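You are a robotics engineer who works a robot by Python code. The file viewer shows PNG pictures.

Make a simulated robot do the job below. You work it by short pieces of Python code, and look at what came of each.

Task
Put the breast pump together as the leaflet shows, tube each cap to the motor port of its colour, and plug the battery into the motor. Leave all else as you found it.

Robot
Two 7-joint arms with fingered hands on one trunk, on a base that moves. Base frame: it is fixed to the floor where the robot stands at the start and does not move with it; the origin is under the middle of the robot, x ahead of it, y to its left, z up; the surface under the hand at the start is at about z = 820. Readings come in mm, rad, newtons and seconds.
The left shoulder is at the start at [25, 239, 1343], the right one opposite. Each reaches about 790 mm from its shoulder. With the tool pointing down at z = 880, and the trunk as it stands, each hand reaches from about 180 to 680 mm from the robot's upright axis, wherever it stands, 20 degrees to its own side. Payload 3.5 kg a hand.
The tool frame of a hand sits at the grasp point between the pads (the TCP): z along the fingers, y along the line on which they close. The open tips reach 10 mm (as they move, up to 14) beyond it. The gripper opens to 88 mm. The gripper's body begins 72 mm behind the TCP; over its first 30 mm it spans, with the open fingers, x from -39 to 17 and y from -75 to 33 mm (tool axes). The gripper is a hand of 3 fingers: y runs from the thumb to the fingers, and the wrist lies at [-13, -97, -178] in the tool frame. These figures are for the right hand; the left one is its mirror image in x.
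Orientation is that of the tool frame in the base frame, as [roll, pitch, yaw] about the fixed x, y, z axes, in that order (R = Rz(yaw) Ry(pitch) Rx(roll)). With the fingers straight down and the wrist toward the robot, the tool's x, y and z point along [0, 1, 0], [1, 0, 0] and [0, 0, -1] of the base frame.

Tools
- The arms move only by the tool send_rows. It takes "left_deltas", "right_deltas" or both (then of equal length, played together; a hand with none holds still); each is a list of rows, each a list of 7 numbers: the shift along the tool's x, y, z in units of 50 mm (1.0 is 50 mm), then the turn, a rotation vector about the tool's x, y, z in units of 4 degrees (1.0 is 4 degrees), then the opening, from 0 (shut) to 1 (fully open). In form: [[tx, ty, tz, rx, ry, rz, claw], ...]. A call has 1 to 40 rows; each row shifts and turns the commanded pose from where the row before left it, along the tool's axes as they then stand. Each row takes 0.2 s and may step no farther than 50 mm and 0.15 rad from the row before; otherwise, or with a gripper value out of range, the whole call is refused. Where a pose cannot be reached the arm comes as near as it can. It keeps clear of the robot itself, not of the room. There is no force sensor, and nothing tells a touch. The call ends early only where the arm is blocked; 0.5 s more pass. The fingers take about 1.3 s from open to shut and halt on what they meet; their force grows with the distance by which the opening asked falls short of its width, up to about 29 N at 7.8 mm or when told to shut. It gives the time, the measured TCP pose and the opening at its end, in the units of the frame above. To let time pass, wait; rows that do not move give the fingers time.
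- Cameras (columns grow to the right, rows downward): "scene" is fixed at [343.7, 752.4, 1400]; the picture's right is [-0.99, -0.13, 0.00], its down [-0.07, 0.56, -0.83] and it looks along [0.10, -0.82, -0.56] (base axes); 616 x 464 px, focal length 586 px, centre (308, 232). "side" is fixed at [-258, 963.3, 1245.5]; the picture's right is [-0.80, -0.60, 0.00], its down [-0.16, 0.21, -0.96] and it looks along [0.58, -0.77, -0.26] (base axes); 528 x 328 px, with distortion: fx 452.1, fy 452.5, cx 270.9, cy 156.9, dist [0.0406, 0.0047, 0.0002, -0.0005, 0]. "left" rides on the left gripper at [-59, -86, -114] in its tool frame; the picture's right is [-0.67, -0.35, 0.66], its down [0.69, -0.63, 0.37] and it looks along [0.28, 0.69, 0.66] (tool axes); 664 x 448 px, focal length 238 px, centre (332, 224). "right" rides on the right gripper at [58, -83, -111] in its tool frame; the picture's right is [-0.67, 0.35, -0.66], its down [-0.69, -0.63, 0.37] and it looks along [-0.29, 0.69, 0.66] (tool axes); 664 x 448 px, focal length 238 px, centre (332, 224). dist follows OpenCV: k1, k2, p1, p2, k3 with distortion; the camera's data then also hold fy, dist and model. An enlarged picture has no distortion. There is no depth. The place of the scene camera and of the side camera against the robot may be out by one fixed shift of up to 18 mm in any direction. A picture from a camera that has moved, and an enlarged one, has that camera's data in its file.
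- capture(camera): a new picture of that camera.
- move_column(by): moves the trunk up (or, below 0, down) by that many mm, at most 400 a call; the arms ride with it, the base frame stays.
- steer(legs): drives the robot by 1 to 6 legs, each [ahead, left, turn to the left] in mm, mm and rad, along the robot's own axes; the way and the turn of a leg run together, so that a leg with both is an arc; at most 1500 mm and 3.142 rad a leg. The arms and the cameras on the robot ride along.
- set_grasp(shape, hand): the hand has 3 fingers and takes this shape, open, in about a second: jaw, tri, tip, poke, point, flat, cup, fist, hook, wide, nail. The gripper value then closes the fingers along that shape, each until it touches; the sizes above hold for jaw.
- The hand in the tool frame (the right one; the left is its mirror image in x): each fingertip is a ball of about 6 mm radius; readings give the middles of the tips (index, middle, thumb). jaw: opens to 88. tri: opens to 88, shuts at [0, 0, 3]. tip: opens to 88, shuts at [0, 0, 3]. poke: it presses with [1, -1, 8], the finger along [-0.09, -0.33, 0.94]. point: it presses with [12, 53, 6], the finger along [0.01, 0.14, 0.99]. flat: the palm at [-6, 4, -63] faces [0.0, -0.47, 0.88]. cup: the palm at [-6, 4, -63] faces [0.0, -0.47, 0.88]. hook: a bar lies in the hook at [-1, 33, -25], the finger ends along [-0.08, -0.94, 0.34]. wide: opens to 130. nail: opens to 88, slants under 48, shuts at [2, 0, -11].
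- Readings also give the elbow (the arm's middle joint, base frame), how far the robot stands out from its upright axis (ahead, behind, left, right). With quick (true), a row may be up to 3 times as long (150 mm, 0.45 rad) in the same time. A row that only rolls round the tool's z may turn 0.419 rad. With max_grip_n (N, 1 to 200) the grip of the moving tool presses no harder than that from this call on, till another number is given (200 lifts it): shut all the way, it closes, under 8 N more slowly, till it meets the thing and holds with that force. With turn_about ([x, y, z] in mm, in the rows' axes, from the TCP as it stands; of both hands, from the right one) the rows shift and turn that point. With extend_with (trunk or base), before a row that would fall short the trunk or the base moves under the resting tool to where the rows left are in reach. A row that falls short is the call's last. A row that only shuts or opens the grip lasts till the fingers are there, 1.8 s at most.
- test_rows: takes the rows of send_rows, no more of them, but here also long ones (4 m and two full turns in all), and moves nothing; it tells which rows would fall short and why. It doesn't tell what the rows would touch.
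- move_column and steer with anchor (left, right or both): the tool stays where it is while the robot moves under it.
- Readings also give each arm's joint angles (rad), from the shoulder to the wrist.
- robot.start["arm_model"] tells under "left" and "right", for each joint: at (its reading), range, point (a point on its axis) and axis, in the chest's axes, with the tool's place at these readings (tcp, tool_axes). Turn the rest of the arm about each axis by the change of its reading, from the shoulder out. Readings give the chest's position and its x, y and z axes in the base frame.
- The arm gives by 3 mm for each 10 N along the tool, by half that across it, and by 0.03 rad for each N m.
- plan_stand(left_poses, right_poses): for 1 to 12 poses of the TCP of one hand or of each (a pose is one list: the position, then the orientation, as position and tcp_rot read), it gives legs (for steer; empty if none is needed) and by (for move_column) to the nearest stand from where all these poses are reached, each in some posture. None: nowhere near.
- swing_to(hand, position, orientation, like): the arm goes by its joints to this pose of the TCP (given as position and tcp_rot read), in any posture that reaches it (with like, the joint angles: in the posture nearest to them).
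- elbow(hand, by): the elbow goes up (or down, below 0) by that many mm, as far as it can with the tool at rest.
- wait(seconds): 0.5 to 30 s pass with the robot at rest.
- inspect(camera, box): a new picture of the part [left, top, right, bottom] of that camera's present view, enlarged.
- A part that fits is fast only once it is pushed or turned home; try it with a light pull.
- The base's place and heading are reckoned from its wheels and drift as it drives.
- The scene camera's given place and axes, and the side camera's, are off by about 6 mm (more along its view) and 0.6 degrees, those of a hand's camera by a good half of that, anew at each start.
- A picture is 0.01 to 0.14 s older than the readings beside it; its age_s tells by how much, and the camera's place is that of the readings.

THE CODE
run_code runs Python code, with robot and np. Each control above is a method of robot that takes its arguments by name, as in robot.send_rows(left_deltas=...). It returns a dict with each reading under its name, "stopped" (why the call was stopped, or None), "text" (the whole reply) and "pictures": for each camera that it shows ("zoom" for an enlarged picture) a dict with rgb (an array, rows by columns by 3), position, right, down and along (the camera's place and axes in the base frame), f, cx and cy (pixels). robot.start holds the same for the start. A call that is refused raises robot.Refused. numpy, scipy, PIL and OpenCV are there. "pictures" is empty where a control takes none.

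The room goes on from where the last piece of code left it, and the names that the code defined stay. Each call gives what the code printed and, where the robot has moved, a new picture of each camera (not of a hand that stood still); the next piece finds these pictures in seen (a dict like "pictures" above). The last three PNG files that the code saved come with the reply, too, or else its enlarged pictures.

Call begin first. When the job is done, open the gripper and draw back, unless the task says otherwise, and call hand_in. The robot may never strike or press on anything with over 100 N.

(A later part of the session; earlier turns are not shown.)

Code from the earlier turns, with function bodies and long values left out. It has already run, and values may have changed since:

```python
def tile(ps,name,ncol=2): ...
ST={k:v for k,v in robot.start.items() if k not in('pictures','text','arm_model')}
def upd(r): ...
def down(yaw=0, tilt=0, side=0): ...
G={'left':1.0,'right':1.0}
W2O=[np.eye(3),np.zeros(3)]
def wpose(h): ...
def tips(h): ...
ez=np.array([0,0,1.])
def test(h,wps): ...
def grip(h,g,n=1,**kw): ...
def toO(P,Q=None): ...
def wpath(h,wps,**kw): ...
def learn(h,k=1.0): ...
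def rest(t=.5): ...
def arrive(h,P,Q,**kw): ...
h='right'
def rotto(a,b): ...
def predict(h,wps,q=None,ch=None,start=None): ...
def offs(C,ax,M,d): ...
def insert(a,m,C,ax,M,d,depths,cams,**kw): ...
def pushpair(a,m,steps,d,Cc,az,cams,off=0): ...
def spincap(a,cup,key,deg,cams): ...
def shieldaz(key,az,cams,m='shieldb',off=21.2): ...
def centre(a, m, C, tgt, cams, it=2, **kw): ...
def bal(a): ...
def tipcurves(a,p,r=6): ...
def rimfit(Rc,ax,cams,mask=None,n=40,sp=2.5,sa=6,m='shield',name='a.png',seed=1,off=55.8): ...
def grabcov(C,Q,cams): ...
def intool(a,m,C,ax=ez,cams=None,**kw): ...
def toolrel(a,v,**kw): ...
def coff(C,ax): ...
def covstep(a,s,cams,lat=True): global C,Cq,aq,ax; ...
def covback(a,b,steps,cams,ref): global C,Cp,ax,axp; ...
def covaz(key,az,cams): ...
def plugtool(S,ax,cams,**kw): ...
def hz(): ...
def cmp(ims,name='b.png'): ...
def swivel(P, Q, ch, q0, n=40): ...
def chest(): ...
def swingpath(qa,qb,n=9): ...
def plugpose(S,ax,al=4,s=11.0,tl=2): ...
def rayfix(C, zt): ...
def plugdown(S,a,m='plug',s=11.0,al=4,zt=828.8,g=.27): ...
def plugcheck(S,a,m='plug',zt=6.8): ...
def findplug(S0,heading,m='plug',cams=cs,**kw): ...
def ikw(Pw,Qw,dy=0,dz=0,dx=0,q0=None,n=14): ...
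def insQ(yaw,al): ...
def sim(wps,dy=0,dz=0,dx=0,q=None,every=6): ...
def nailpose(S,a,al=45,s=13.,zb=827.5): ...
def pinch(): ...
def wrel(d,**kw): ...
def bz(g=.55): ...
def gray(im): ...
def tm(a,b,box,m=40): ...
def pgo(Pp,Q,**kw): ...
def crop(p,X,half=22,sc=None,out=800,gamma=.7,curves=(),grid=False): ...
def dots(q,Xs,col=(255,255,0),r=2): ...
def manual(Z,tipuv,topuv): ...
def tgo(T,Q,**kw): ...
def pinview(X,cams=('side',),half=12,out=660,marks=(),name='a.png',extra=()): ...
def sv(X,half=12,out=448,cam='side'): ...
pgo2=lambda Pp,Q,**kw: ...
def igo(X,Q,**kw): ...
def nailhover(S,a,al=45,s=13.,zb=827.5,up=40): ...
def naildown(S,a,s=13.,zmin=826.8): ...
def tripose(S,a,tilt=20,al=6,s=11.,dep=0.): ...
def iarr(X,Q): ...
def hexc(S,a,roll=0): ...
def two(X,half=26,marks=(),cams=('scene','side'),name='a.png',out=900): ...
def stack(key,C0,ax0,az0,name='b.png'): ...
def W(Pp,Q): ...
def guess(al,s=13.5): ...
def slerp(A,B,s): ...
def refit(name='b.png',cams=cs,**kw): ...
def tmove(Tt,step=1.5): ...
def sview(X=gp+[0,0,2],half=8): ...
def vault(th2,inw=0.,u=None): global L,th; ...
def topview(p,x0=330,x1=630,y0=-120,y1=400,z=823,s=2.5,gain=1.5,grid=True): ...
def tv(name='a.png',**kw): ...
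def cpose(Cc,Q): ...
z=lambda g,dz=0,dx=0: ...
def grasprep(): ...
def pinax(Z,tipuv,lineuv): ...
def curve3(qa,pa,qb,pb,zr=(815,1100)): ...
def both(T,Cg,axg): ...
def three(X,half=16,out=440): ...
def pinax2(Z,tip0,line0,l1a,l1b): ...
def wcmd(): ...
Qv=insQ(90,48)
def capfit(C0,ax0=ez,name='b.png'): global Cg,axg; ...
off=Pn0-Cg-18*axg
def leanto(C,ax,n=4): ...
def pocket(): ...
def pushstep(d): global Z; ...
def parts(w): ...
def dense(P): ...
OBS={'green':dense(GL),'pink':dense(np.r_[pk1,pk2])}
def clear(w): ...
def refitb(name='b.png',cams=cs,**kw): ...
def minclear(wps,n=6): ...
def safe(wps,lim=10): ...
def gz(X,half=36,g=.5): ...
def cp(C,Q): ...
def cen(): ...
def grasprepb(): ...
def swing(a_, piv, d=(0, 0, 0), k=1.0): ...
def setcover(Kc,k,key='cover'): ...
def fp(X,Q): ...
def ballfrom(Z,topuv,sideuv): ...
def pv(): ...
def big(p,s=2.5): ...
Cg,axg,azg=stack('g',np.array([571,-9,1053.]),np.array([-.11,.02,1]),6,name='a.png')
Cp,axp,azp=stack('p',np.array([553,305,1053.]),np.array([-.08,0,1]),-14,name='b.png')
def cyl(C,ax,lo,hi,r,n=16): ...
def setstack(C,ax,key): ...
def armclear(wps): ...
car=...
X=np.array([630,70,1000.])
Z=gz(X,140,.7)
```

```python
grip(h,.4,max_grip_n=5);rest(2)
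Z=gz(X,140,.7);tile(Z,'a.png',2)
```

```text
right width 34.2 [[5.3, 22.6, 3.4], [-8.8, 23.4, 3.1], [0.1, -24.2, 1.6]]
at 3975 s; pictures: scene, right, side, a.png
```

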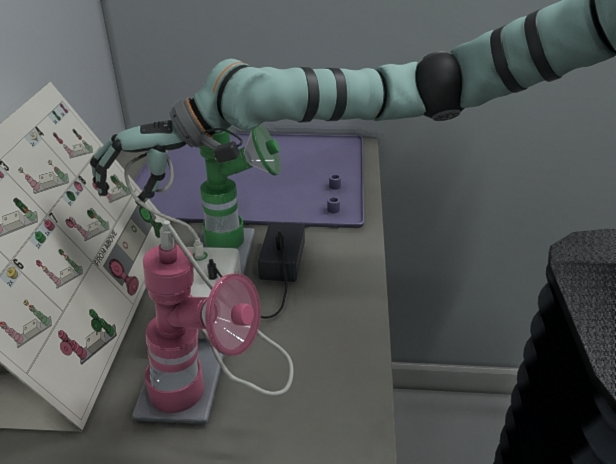

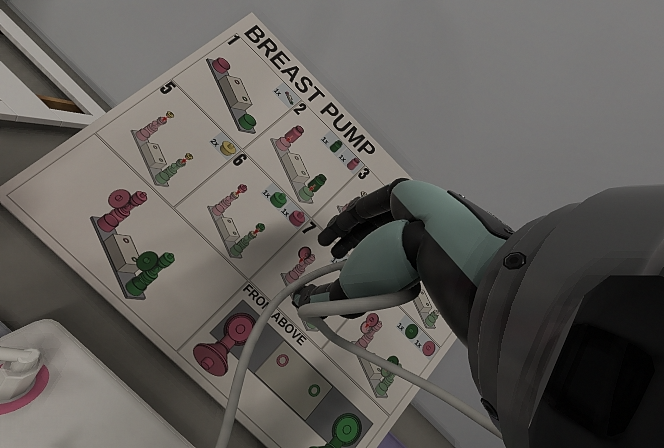

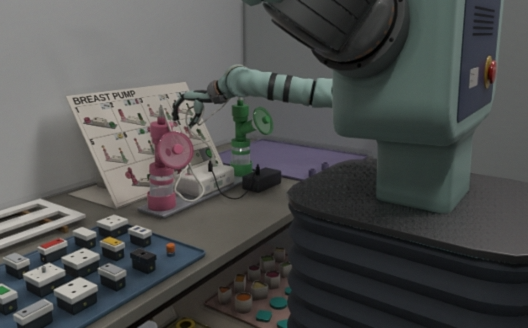

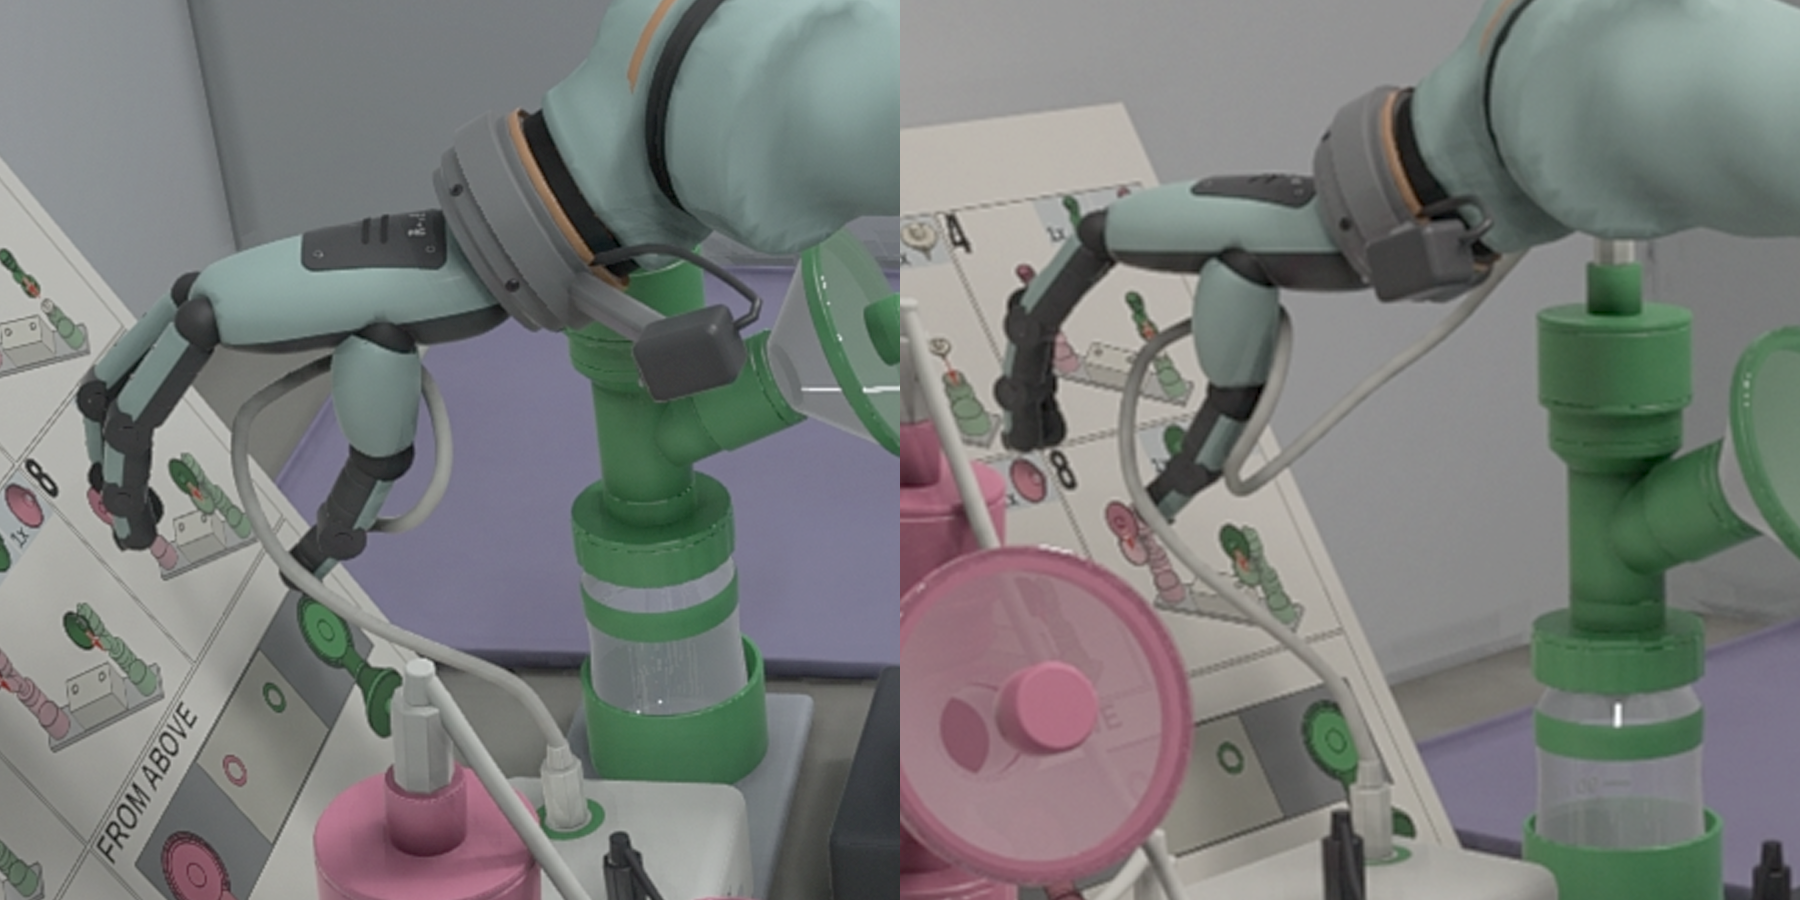

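```python
Qb=down(15,20,5)
wl=[(np.array([685,134,1035.]),down(15,22,5))];print(test(h,[toO(*x) for x in wl+[(np.array([690,138,1085.]),Qb)]]))
wpath(h,wl,step=3,astep=1,quiet=True);rest(1)
Z=gz(X,140,.7);tile(Z,'a.png',2)
```

```text
every row is in reach
at 3978 s; pictures: scene, right, side, a.png
```

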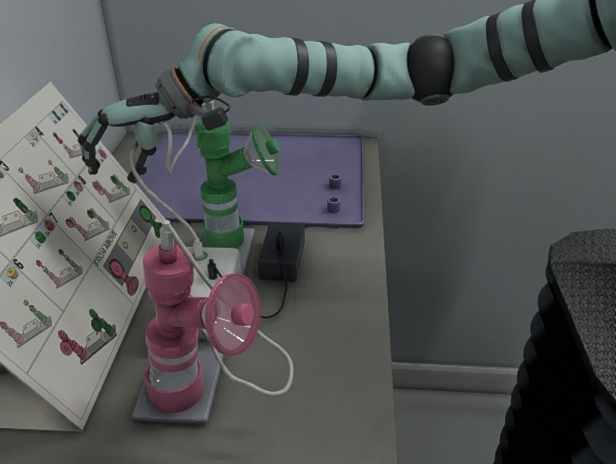

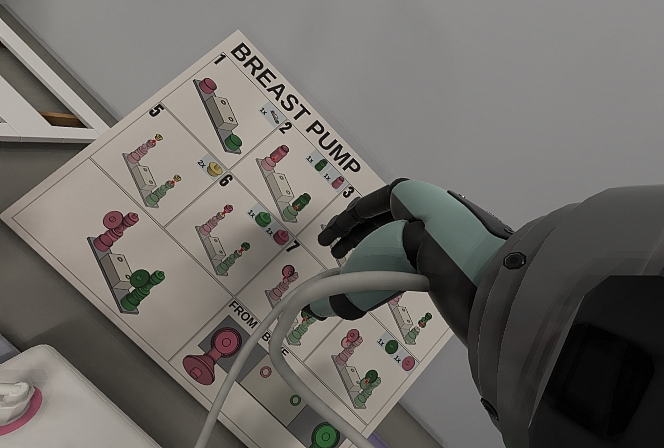

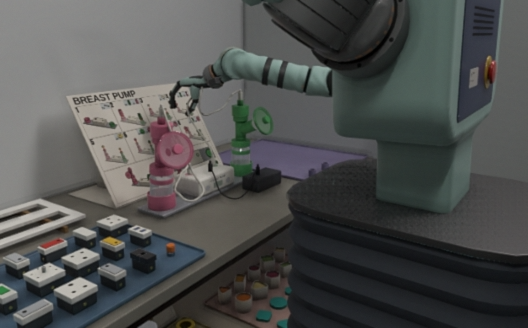

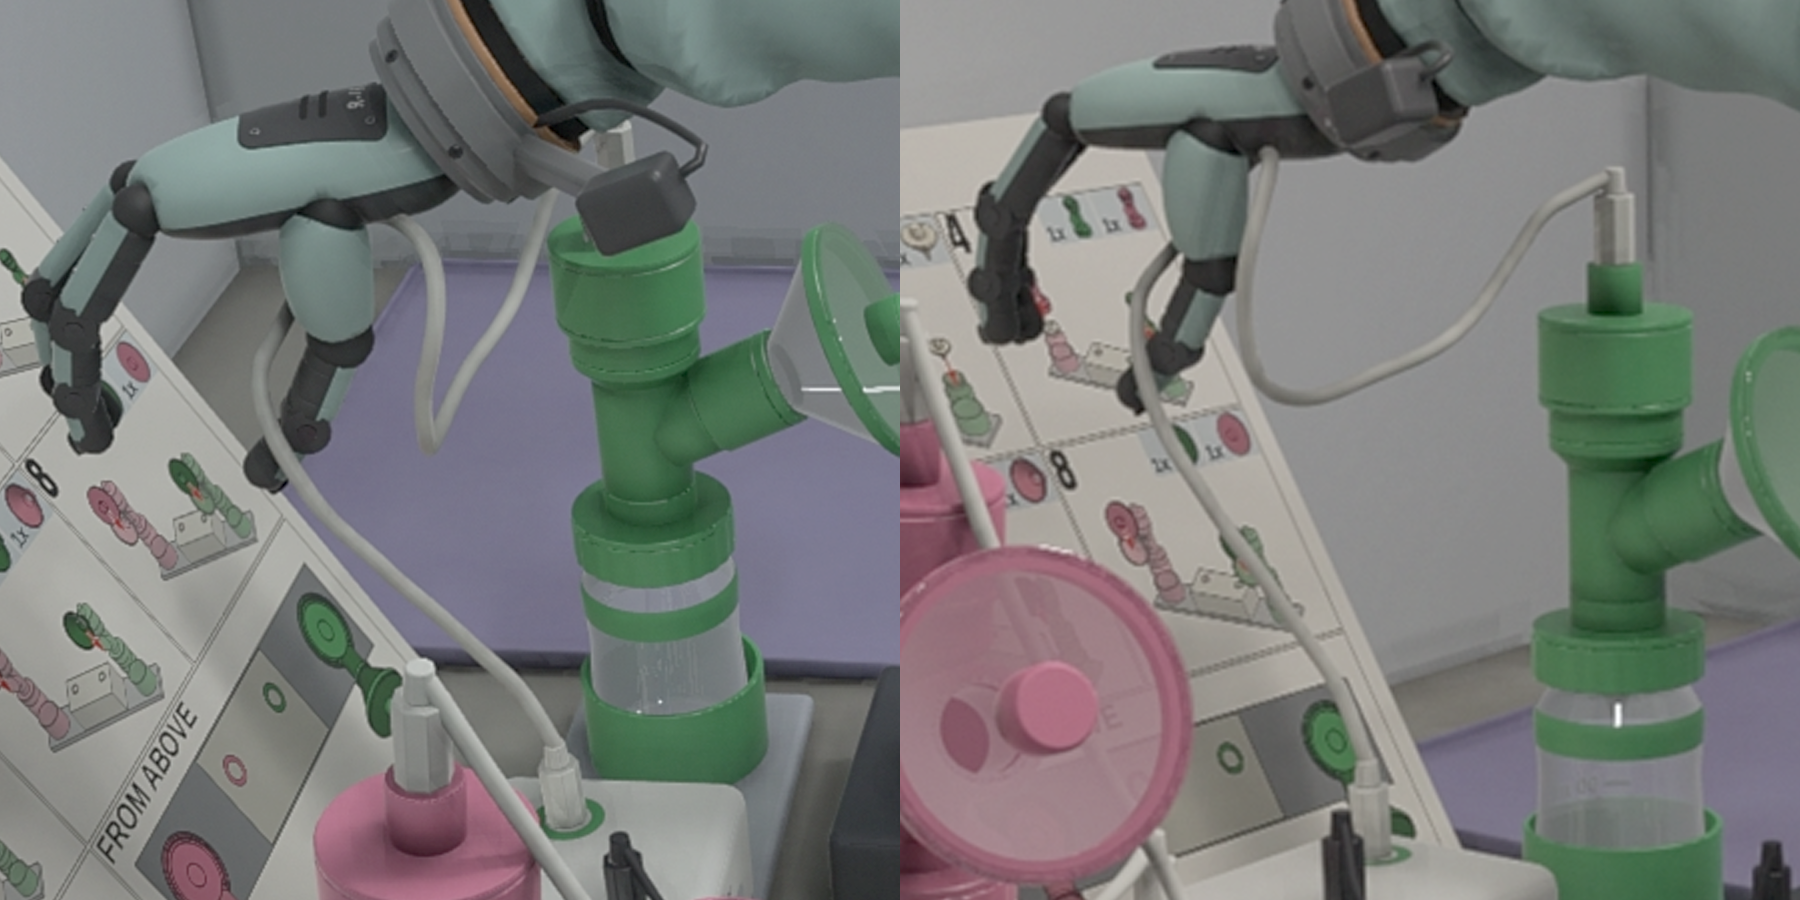

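```python
for g_ in (.55,.7,.85): grip(h,g_,max_grip_n=5)
rest();Z0=gz(X+[0,0,20],140,.7)
wpath(h,[(np.array([680,130,1055.]),down(12,14,5))],step=3,astep=1,quiet=True);rest(1)
Z=gz(X+[0,0,20],140,.7);tile(Z0+Z,'a.png',2)
```

```text
right width 49.8 [[5.1, 29.6, 4.3], [-9.7, 30.5, 3.4], [1.1, -33.1, 2.2]]
right width 63.5 [[5.3, 37.6, 4.5], [-10.0, 35.8, 3.0], [0.0, -39.2, 2.5]]
right width 76.0 [[5.4, 43.7, 3.2], [-10.1, 42.6, 2.5], [0.3, -45.4, 1.4]]
at 3984 s; pictures: scene, right, side, a.png
```

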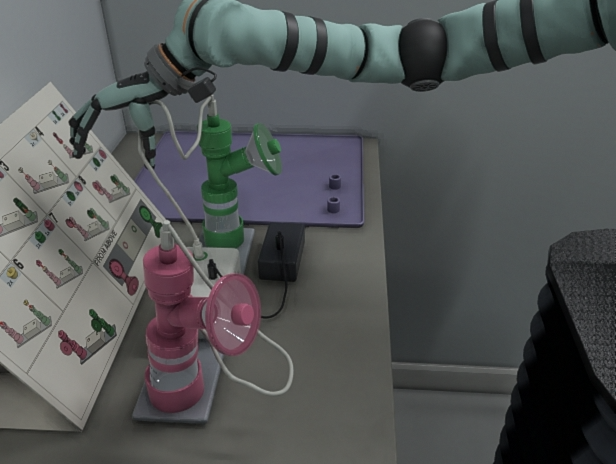

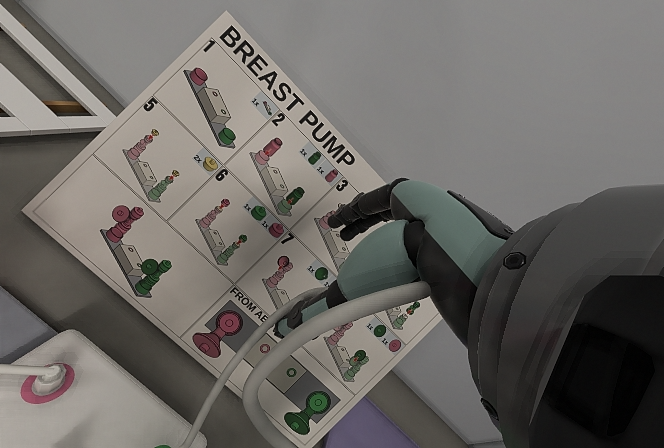

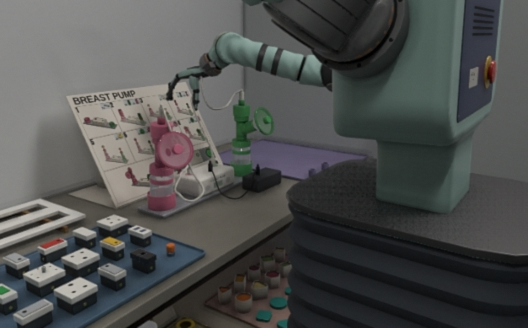

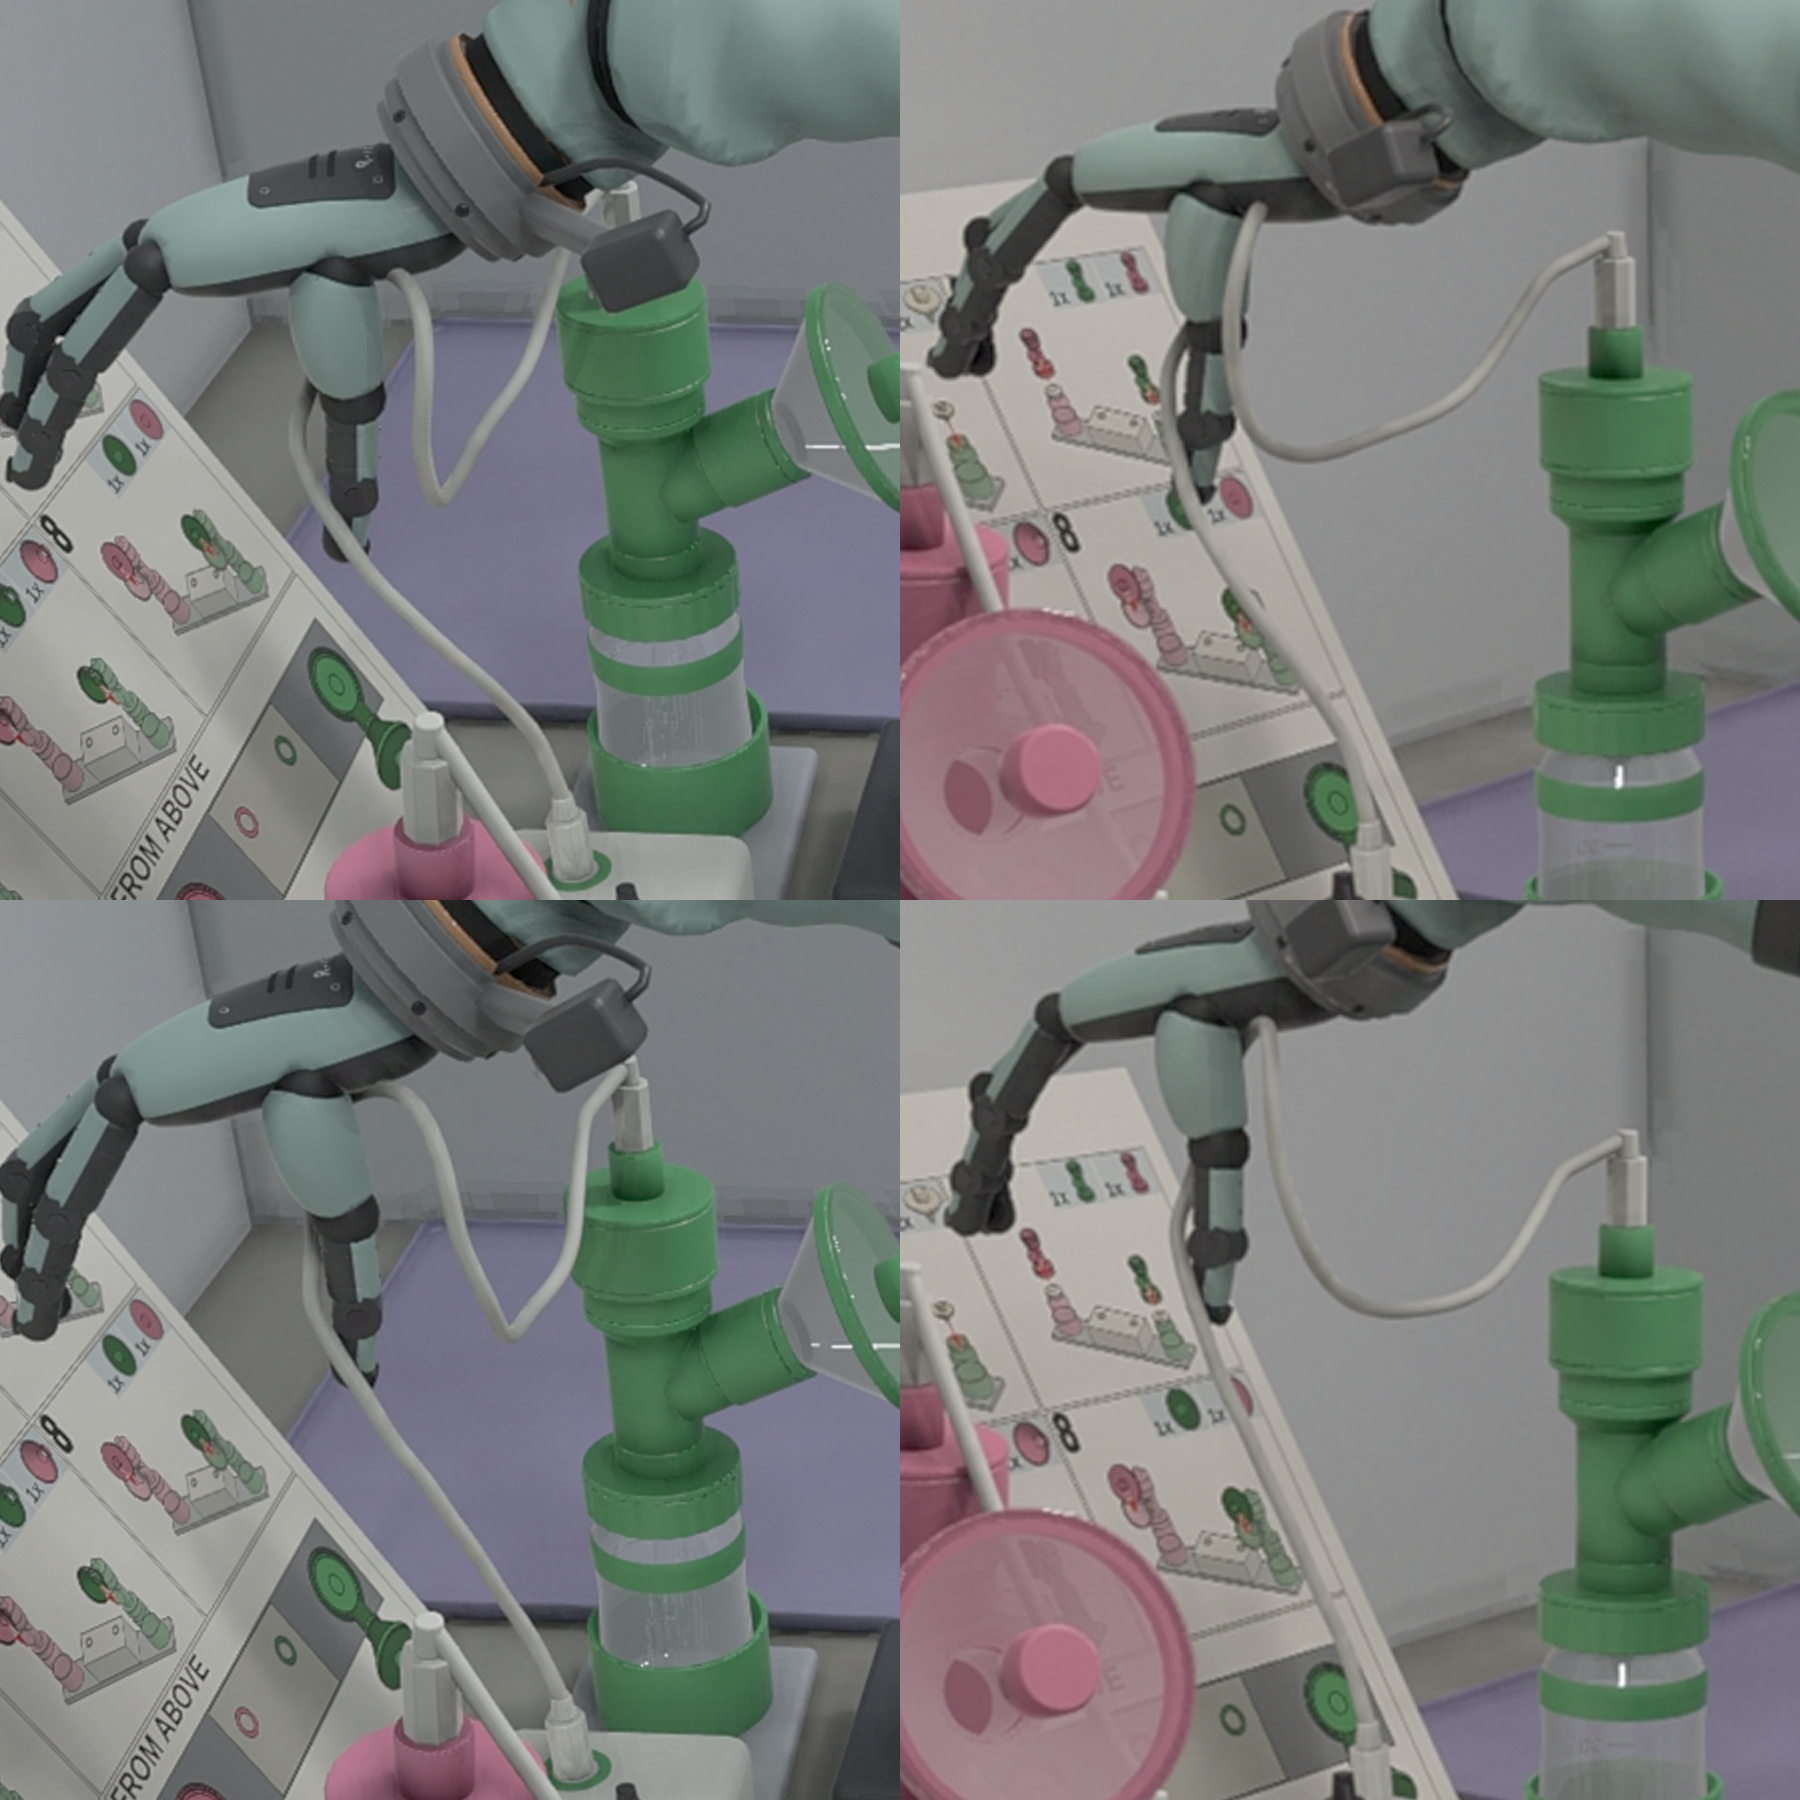

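```python
Qb=down(5,8,5)
wl=[(np.array([630,128,1070.]),Qb),(np.array([590,128,1080.]),Qb)];print(test(h,[toO(*x) for x in wl]))
wpath(h,wl[:1],step=3,astep=1,quiet=True);rest(1);X=np.array([580,70,1030.]);Z0=gz(X,150,.7)
wpath(h,wl[1:],step=3,astep=1,quiet=True);rest(1)
Z=gz(X,150,.7);tile(Z0+Z,'a.png',2)
```

```text
every row is in reach
at 3994 s; pictures: scene, right, side, a.png
```

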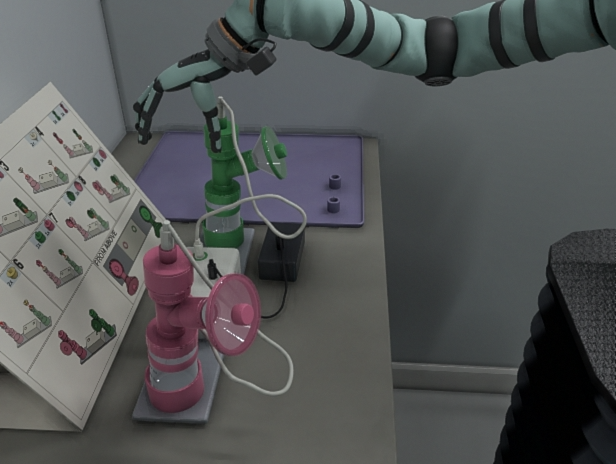

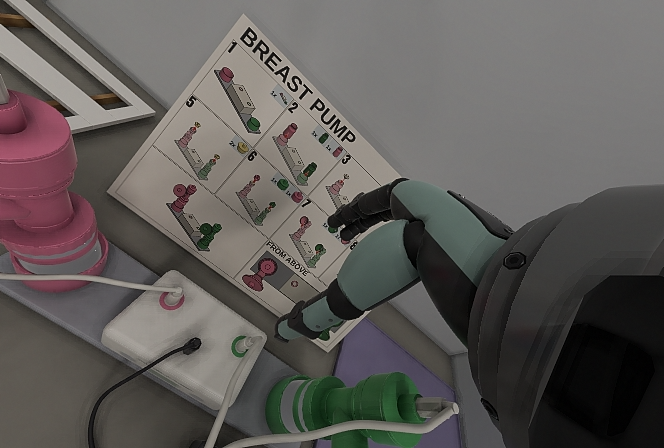

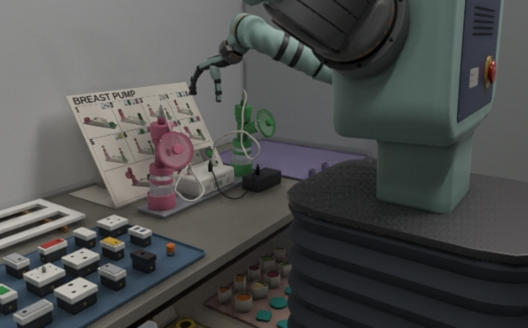

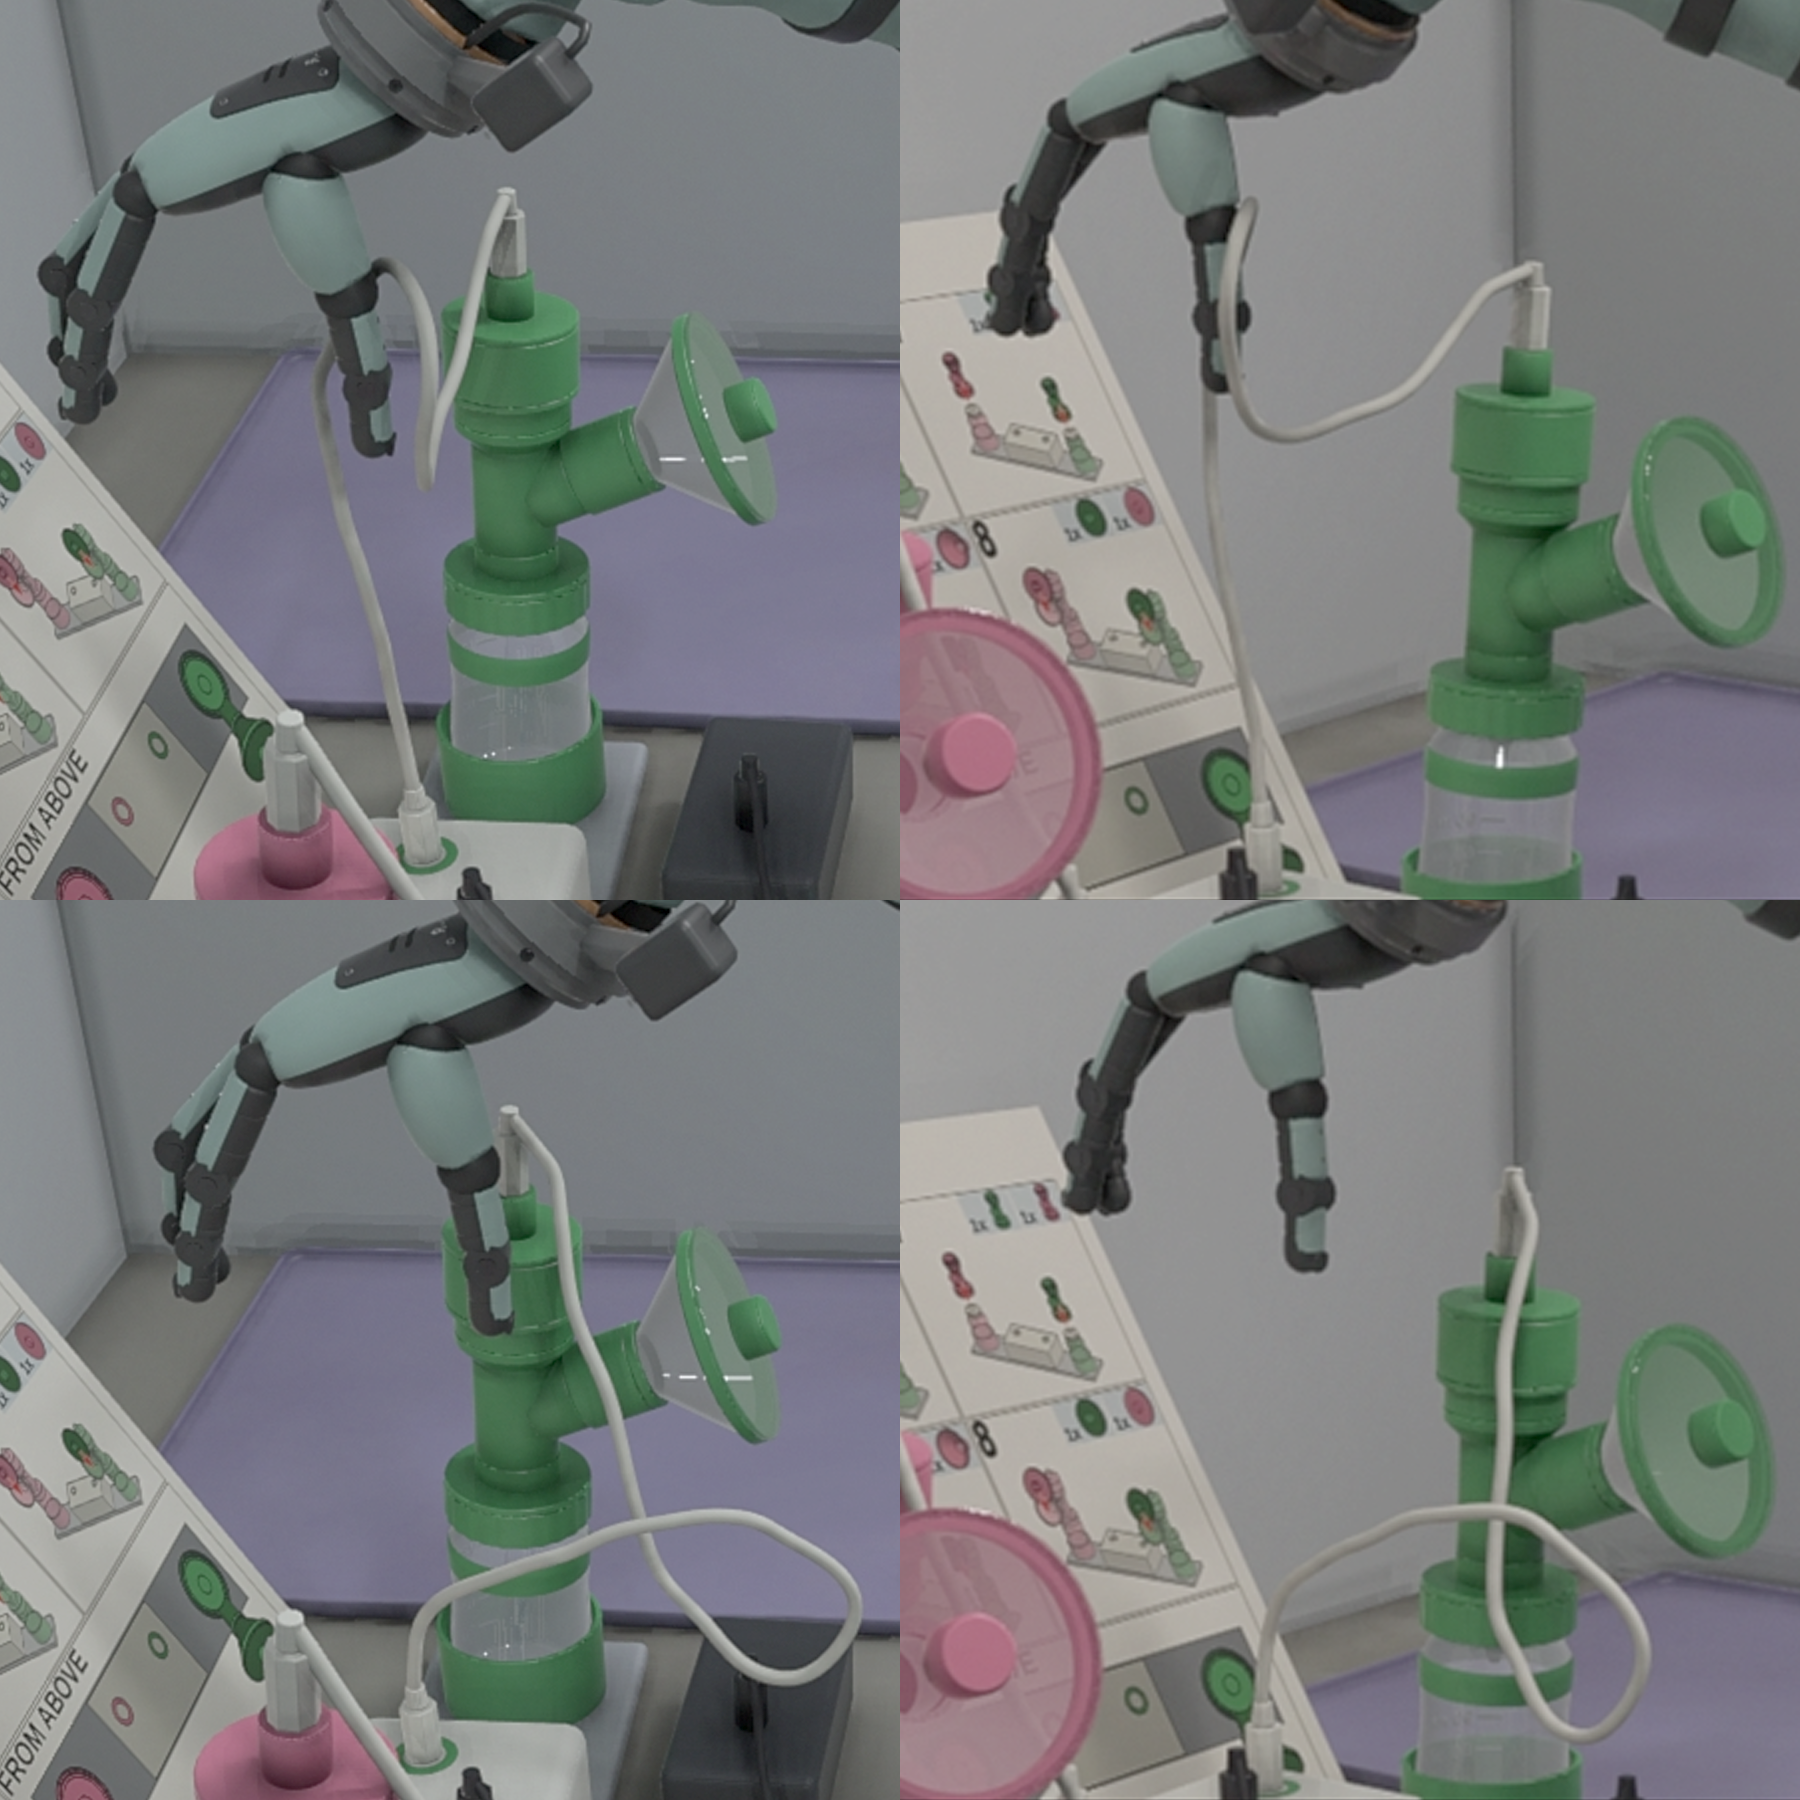

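```python
wpath(h,[(np.array([540,135,1130.]),Qb)],step=8,astep=2,quiet=True);rest()
Cg,axg=capfit(np.array([575,-14,1053.]),np.array([-.08,0,1]))
rest(30);Cg,axg=capfit(Cg,axg)
rest(30);Cg,axg,azg=stack('g',Cg,axg,5,name='a.png')
```

```text
cap score 178/374 C [ 577.23  -10.55 1053.15] ax [-4.9   0.8  85.03]
base [596.2  -13.63 831.98]
cap score 176/374 C [ 577.27  -10.45 1053.18] ax [-4.84  0.9  85.08]
base [595.99 -13.92 832.  ]
cap score 178/374 C [ 577.27  -10.47 1053.17] ax [-4.86  0.84 85.07]
cov score 160/304 C [ 487.81  -21.67 1000.1 ] ax [-68.26  -5.1   21.07]
az 6.4 base [596.07 -13.73 831.99]
  along -52.5 lateral [0.4  0.04 0.86] angle 0.9
at 4056 s; pictures: scene, right, side, b.png, a.png, c.png
```

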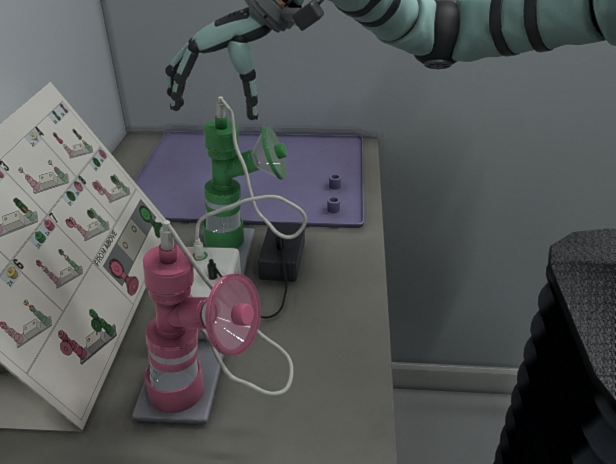

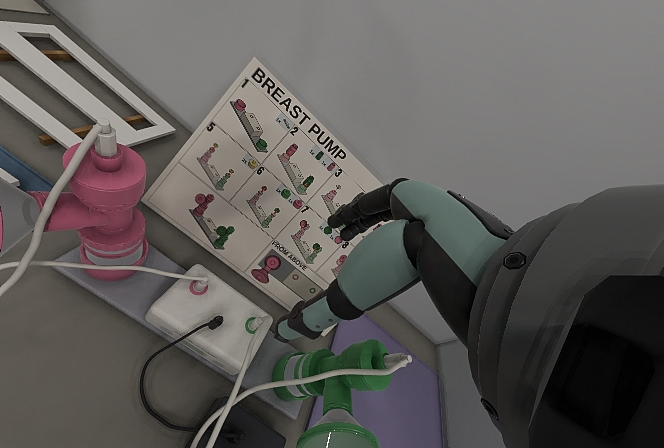

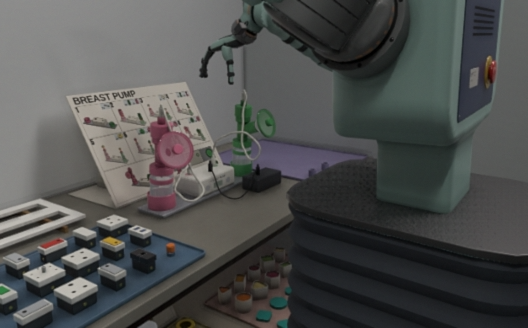

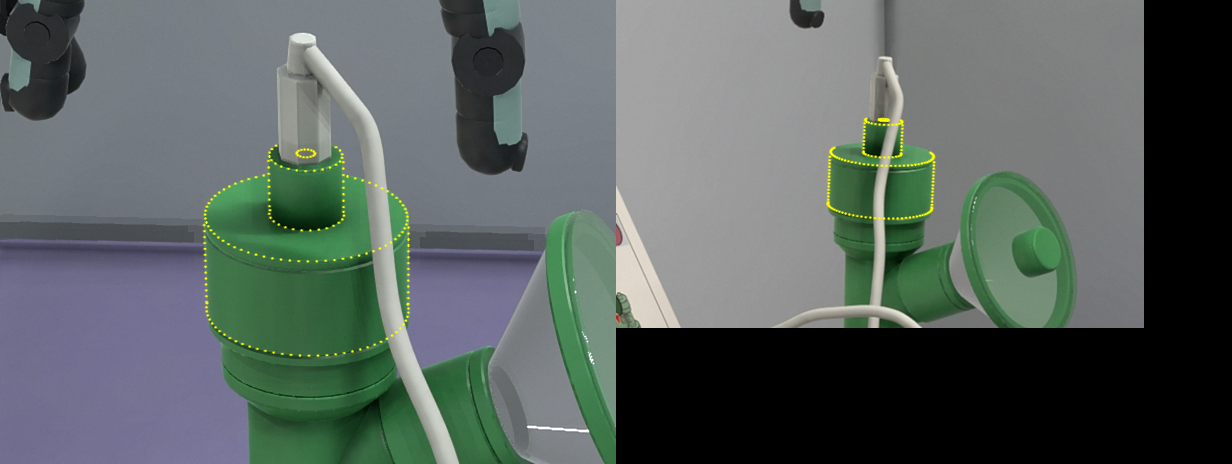

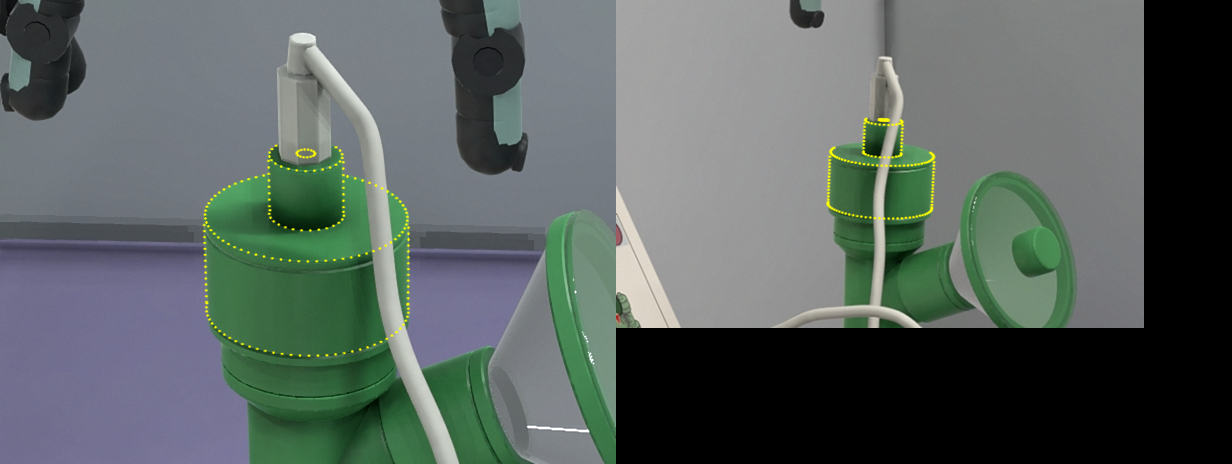

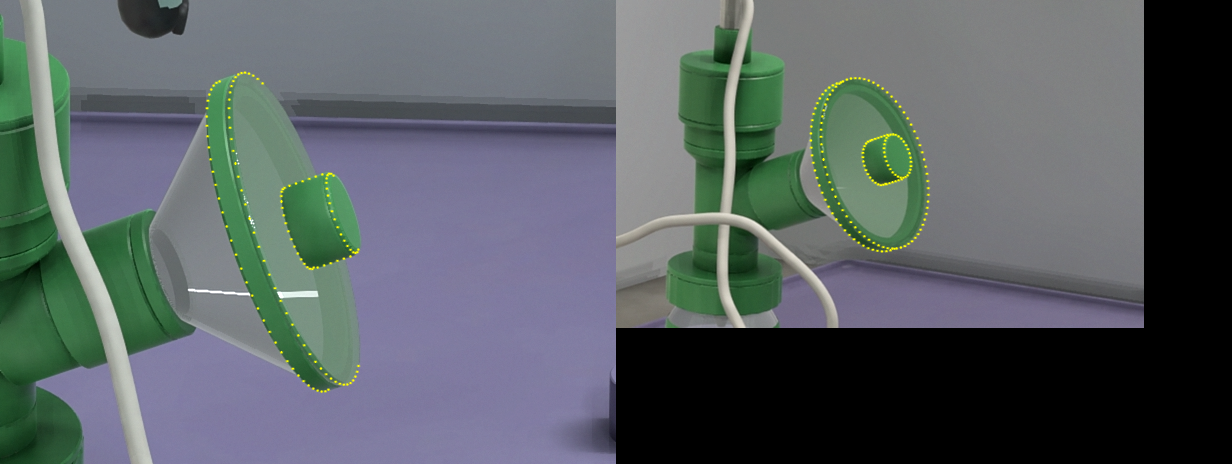

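```python
print(off,Qv)
Cp,axp,azp=stack('p',Cp,axp,azp,name='b.png')
setstack(Cg,axg,'gst');setstack(Cp,axp,'pst')
for al in (48,58):
  for yw in (-15,0,15,30,45,60):
    Q=insQ(yw,al);wp=W(np.array([565,305,1071.]),Q)
    w_=[(np.array([500,220,1150.]),slerp(Qb,Q,.5)),(wp[0]-50*Q[:,2],Q),wp]
    print(al,yw,test(h,[toO(*x) for x in w_])[:120],armclear(w_)[-1])
```

```text
[ 1.48 -0.69 -1.19] [[ 0.    1.    0.  ]
 [ 0.74  0.    0.67]
 [ 0.67  0.   -0.74]]
cap score 193/384 C [ 549.64  308.65 1053.21] ax [-6.45  1.01 83.47]
cov score 152/338 C [466.01 337.34 997.1 ] ax [-64.27  17.    18.73]
az -18.3 base [574.59 304.74 832.65]
  along -52.3 lateral [ 0.25 -0.08  0.57] angle 0.2
48 -15 right hand would fall short: row 13, 14, 15 (row 13: the arm would meet the robot's body; short by 16.0 mm and 0.14 rad; (array([ 271.,  225., 1191.]), {'cover': 302, 'pcover': 122, 'gst': 345, 'pst': 123})
48 0 right hand would fall short: row 13, 14 (row 13: the arm would meet the robot's body; short by 6.0 mm and 0.052 rad; ano (array([ 285.,  166., 1142.]), {'cover': 235, 'pcover': 116, 'gst': 290, 'pst': 120})
48 15 every row is in reach (array([ 296.,  115., 1128.]), {'cover': 197, 'pcover': 118, 'gst': 255, 'pst': 121})
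48 30 every row is in reach (array([ 297.,   73., 1118.]), {'cover': 177, 'pcover': 121, 'gst': 236, 'pst': 122})
48 45 every row is in reach (array([ 291.,   39., 1105.]), {'cover': 168, 'pcover': 124, 'gst': 227, 'pst': 123})
48 60 every row is in reach (array([ 279.,   16., 1091.]), {'cover': 161, 'pcover': 131, 'gst': 218, 'pst': 124})
58 -15 right hand would fall short: row 11, 12, 13, 14 (row 11: the arm would meet the robot's body; short by 14.0 mm and 0.122 (array([ 273.,  238., 1239.]), {'cover': 333, 'pcover': 137, 'gst': 361, 'pst': 126})
58 0 right hand would fall short: row 13, 14 (row 13: the arm would meet the robot's body; short by 12.0 mm and 0.105 rad; an (array([ 315.,  157., 1219.]), {'cover': 255, 'pcover': 131, 'gst': 288, 'pst': 122})
58 15 every row is in reach (array([ 317.,  116., 1179.]), {'cover': 210, 'pcover': 129, 'gst': 252, 'pst': 122})
58 30 every row is in reach (array([ 312.,   82., 1150.]), {'cover': 184, 'pcover': 130, 'gst': 235, 'pst': 123})
58 45 every row is in reach (array([ 306.,   51., 1133.]), {'cover': 172, 'pcover': 133, 'gst': 225, 'pst': 123})
58 60 every row is in reach (array([ 298.,   27., 1119.]), {'cover': 164, 'pcover': 138, 'gst': 217, 'pst': 124})
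at 4056 s; pictures: scene, side, b.png, c.png
```

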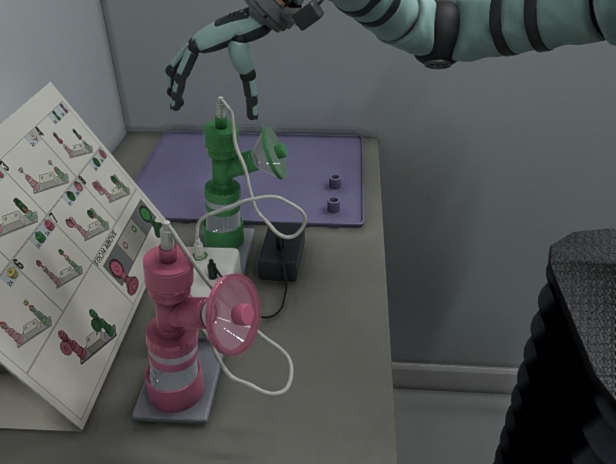

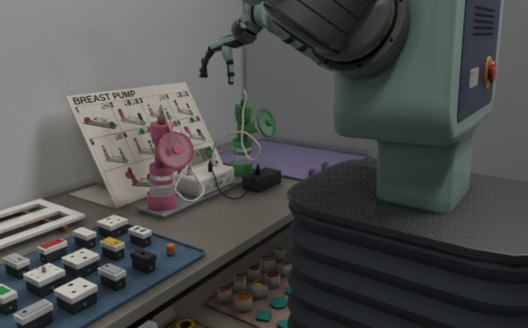

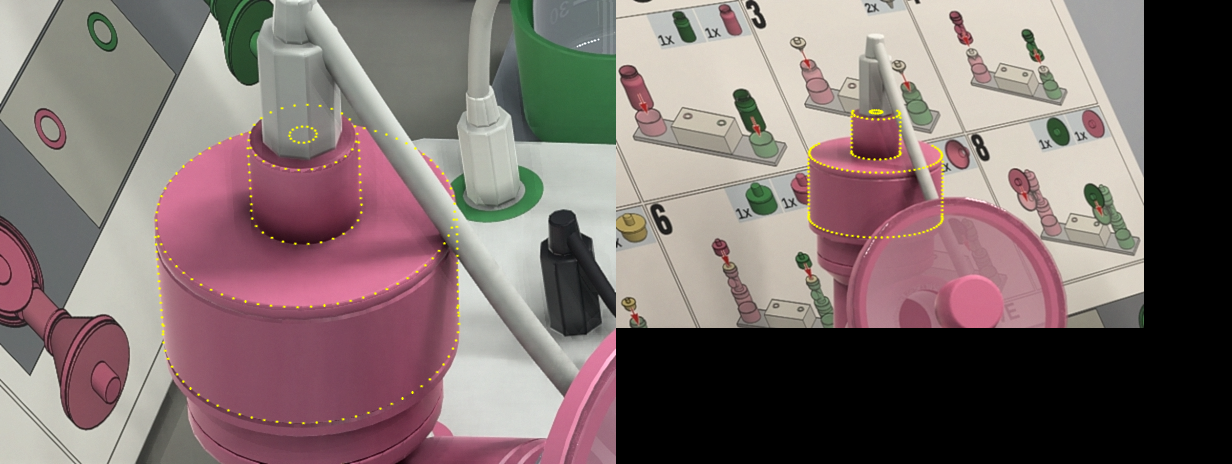

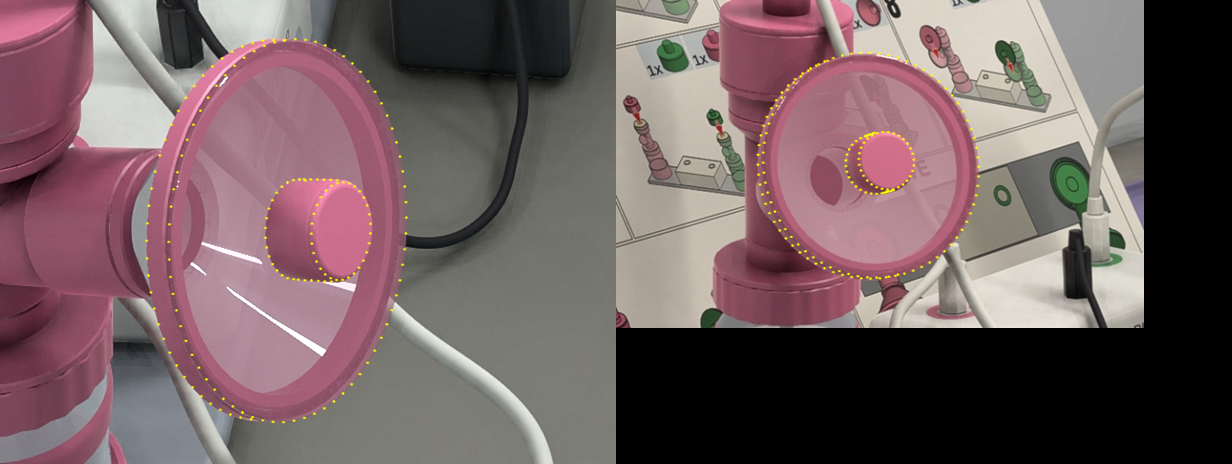

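```python
Dp=rotto(ez,axp);Q1=Dp@insQ(15,50);Pp=Cp+14*axp
w_=[(np.array([490,200,1150.]),slerp(Qb,Q1,.5)),W(Pp-70*Q1[:,2],Q1),W(Pp-32*Q1[:,2],Q1)]
print(safe(w_,5))
wpath(h,w_[:2],step=12,astep=3.5,quiet=True)
upd(robot.set_grasp(shape='nail',hand=h));G[h]=1.0;grip(h,.34,max_grip_n=6);rest();learn(h)
arrive(h,*w_[2],step=6);print(pinch(),Pp-32*Q1[:,2],tips(h))
Z=gz(Pp-15*Q1[:,2],50,.7);tile([dots(q,[tips(h),[Pp]]) for q in Z],'a.png',2)
```

```text
(31, 'pst', 'idx', array([ 532.,  305., 1080.])) every row is in reach
True
right width 30.6 [[1.2, 20.9, -10.9], [-7.7, -2.5, -38.8], [0.8, -21.7, -12.4]]
right arrived [ 532.85  305.66 1078.4 ] off [ 0.4   0.27 -1.94] [ 0.05 -0.2   0.02] elb [232.3, 156.1, 1060.7]
[ 525.19  304.45 1087.16] [ 525.57  303.99 1089.34] [[ 531.31  284.05 1087.77]
 [ 499.74  300.47 1099.57]
 [ 519.07  324.86 1086.55]]
at 4069 s; pictures: scene, right, side, a.png
```

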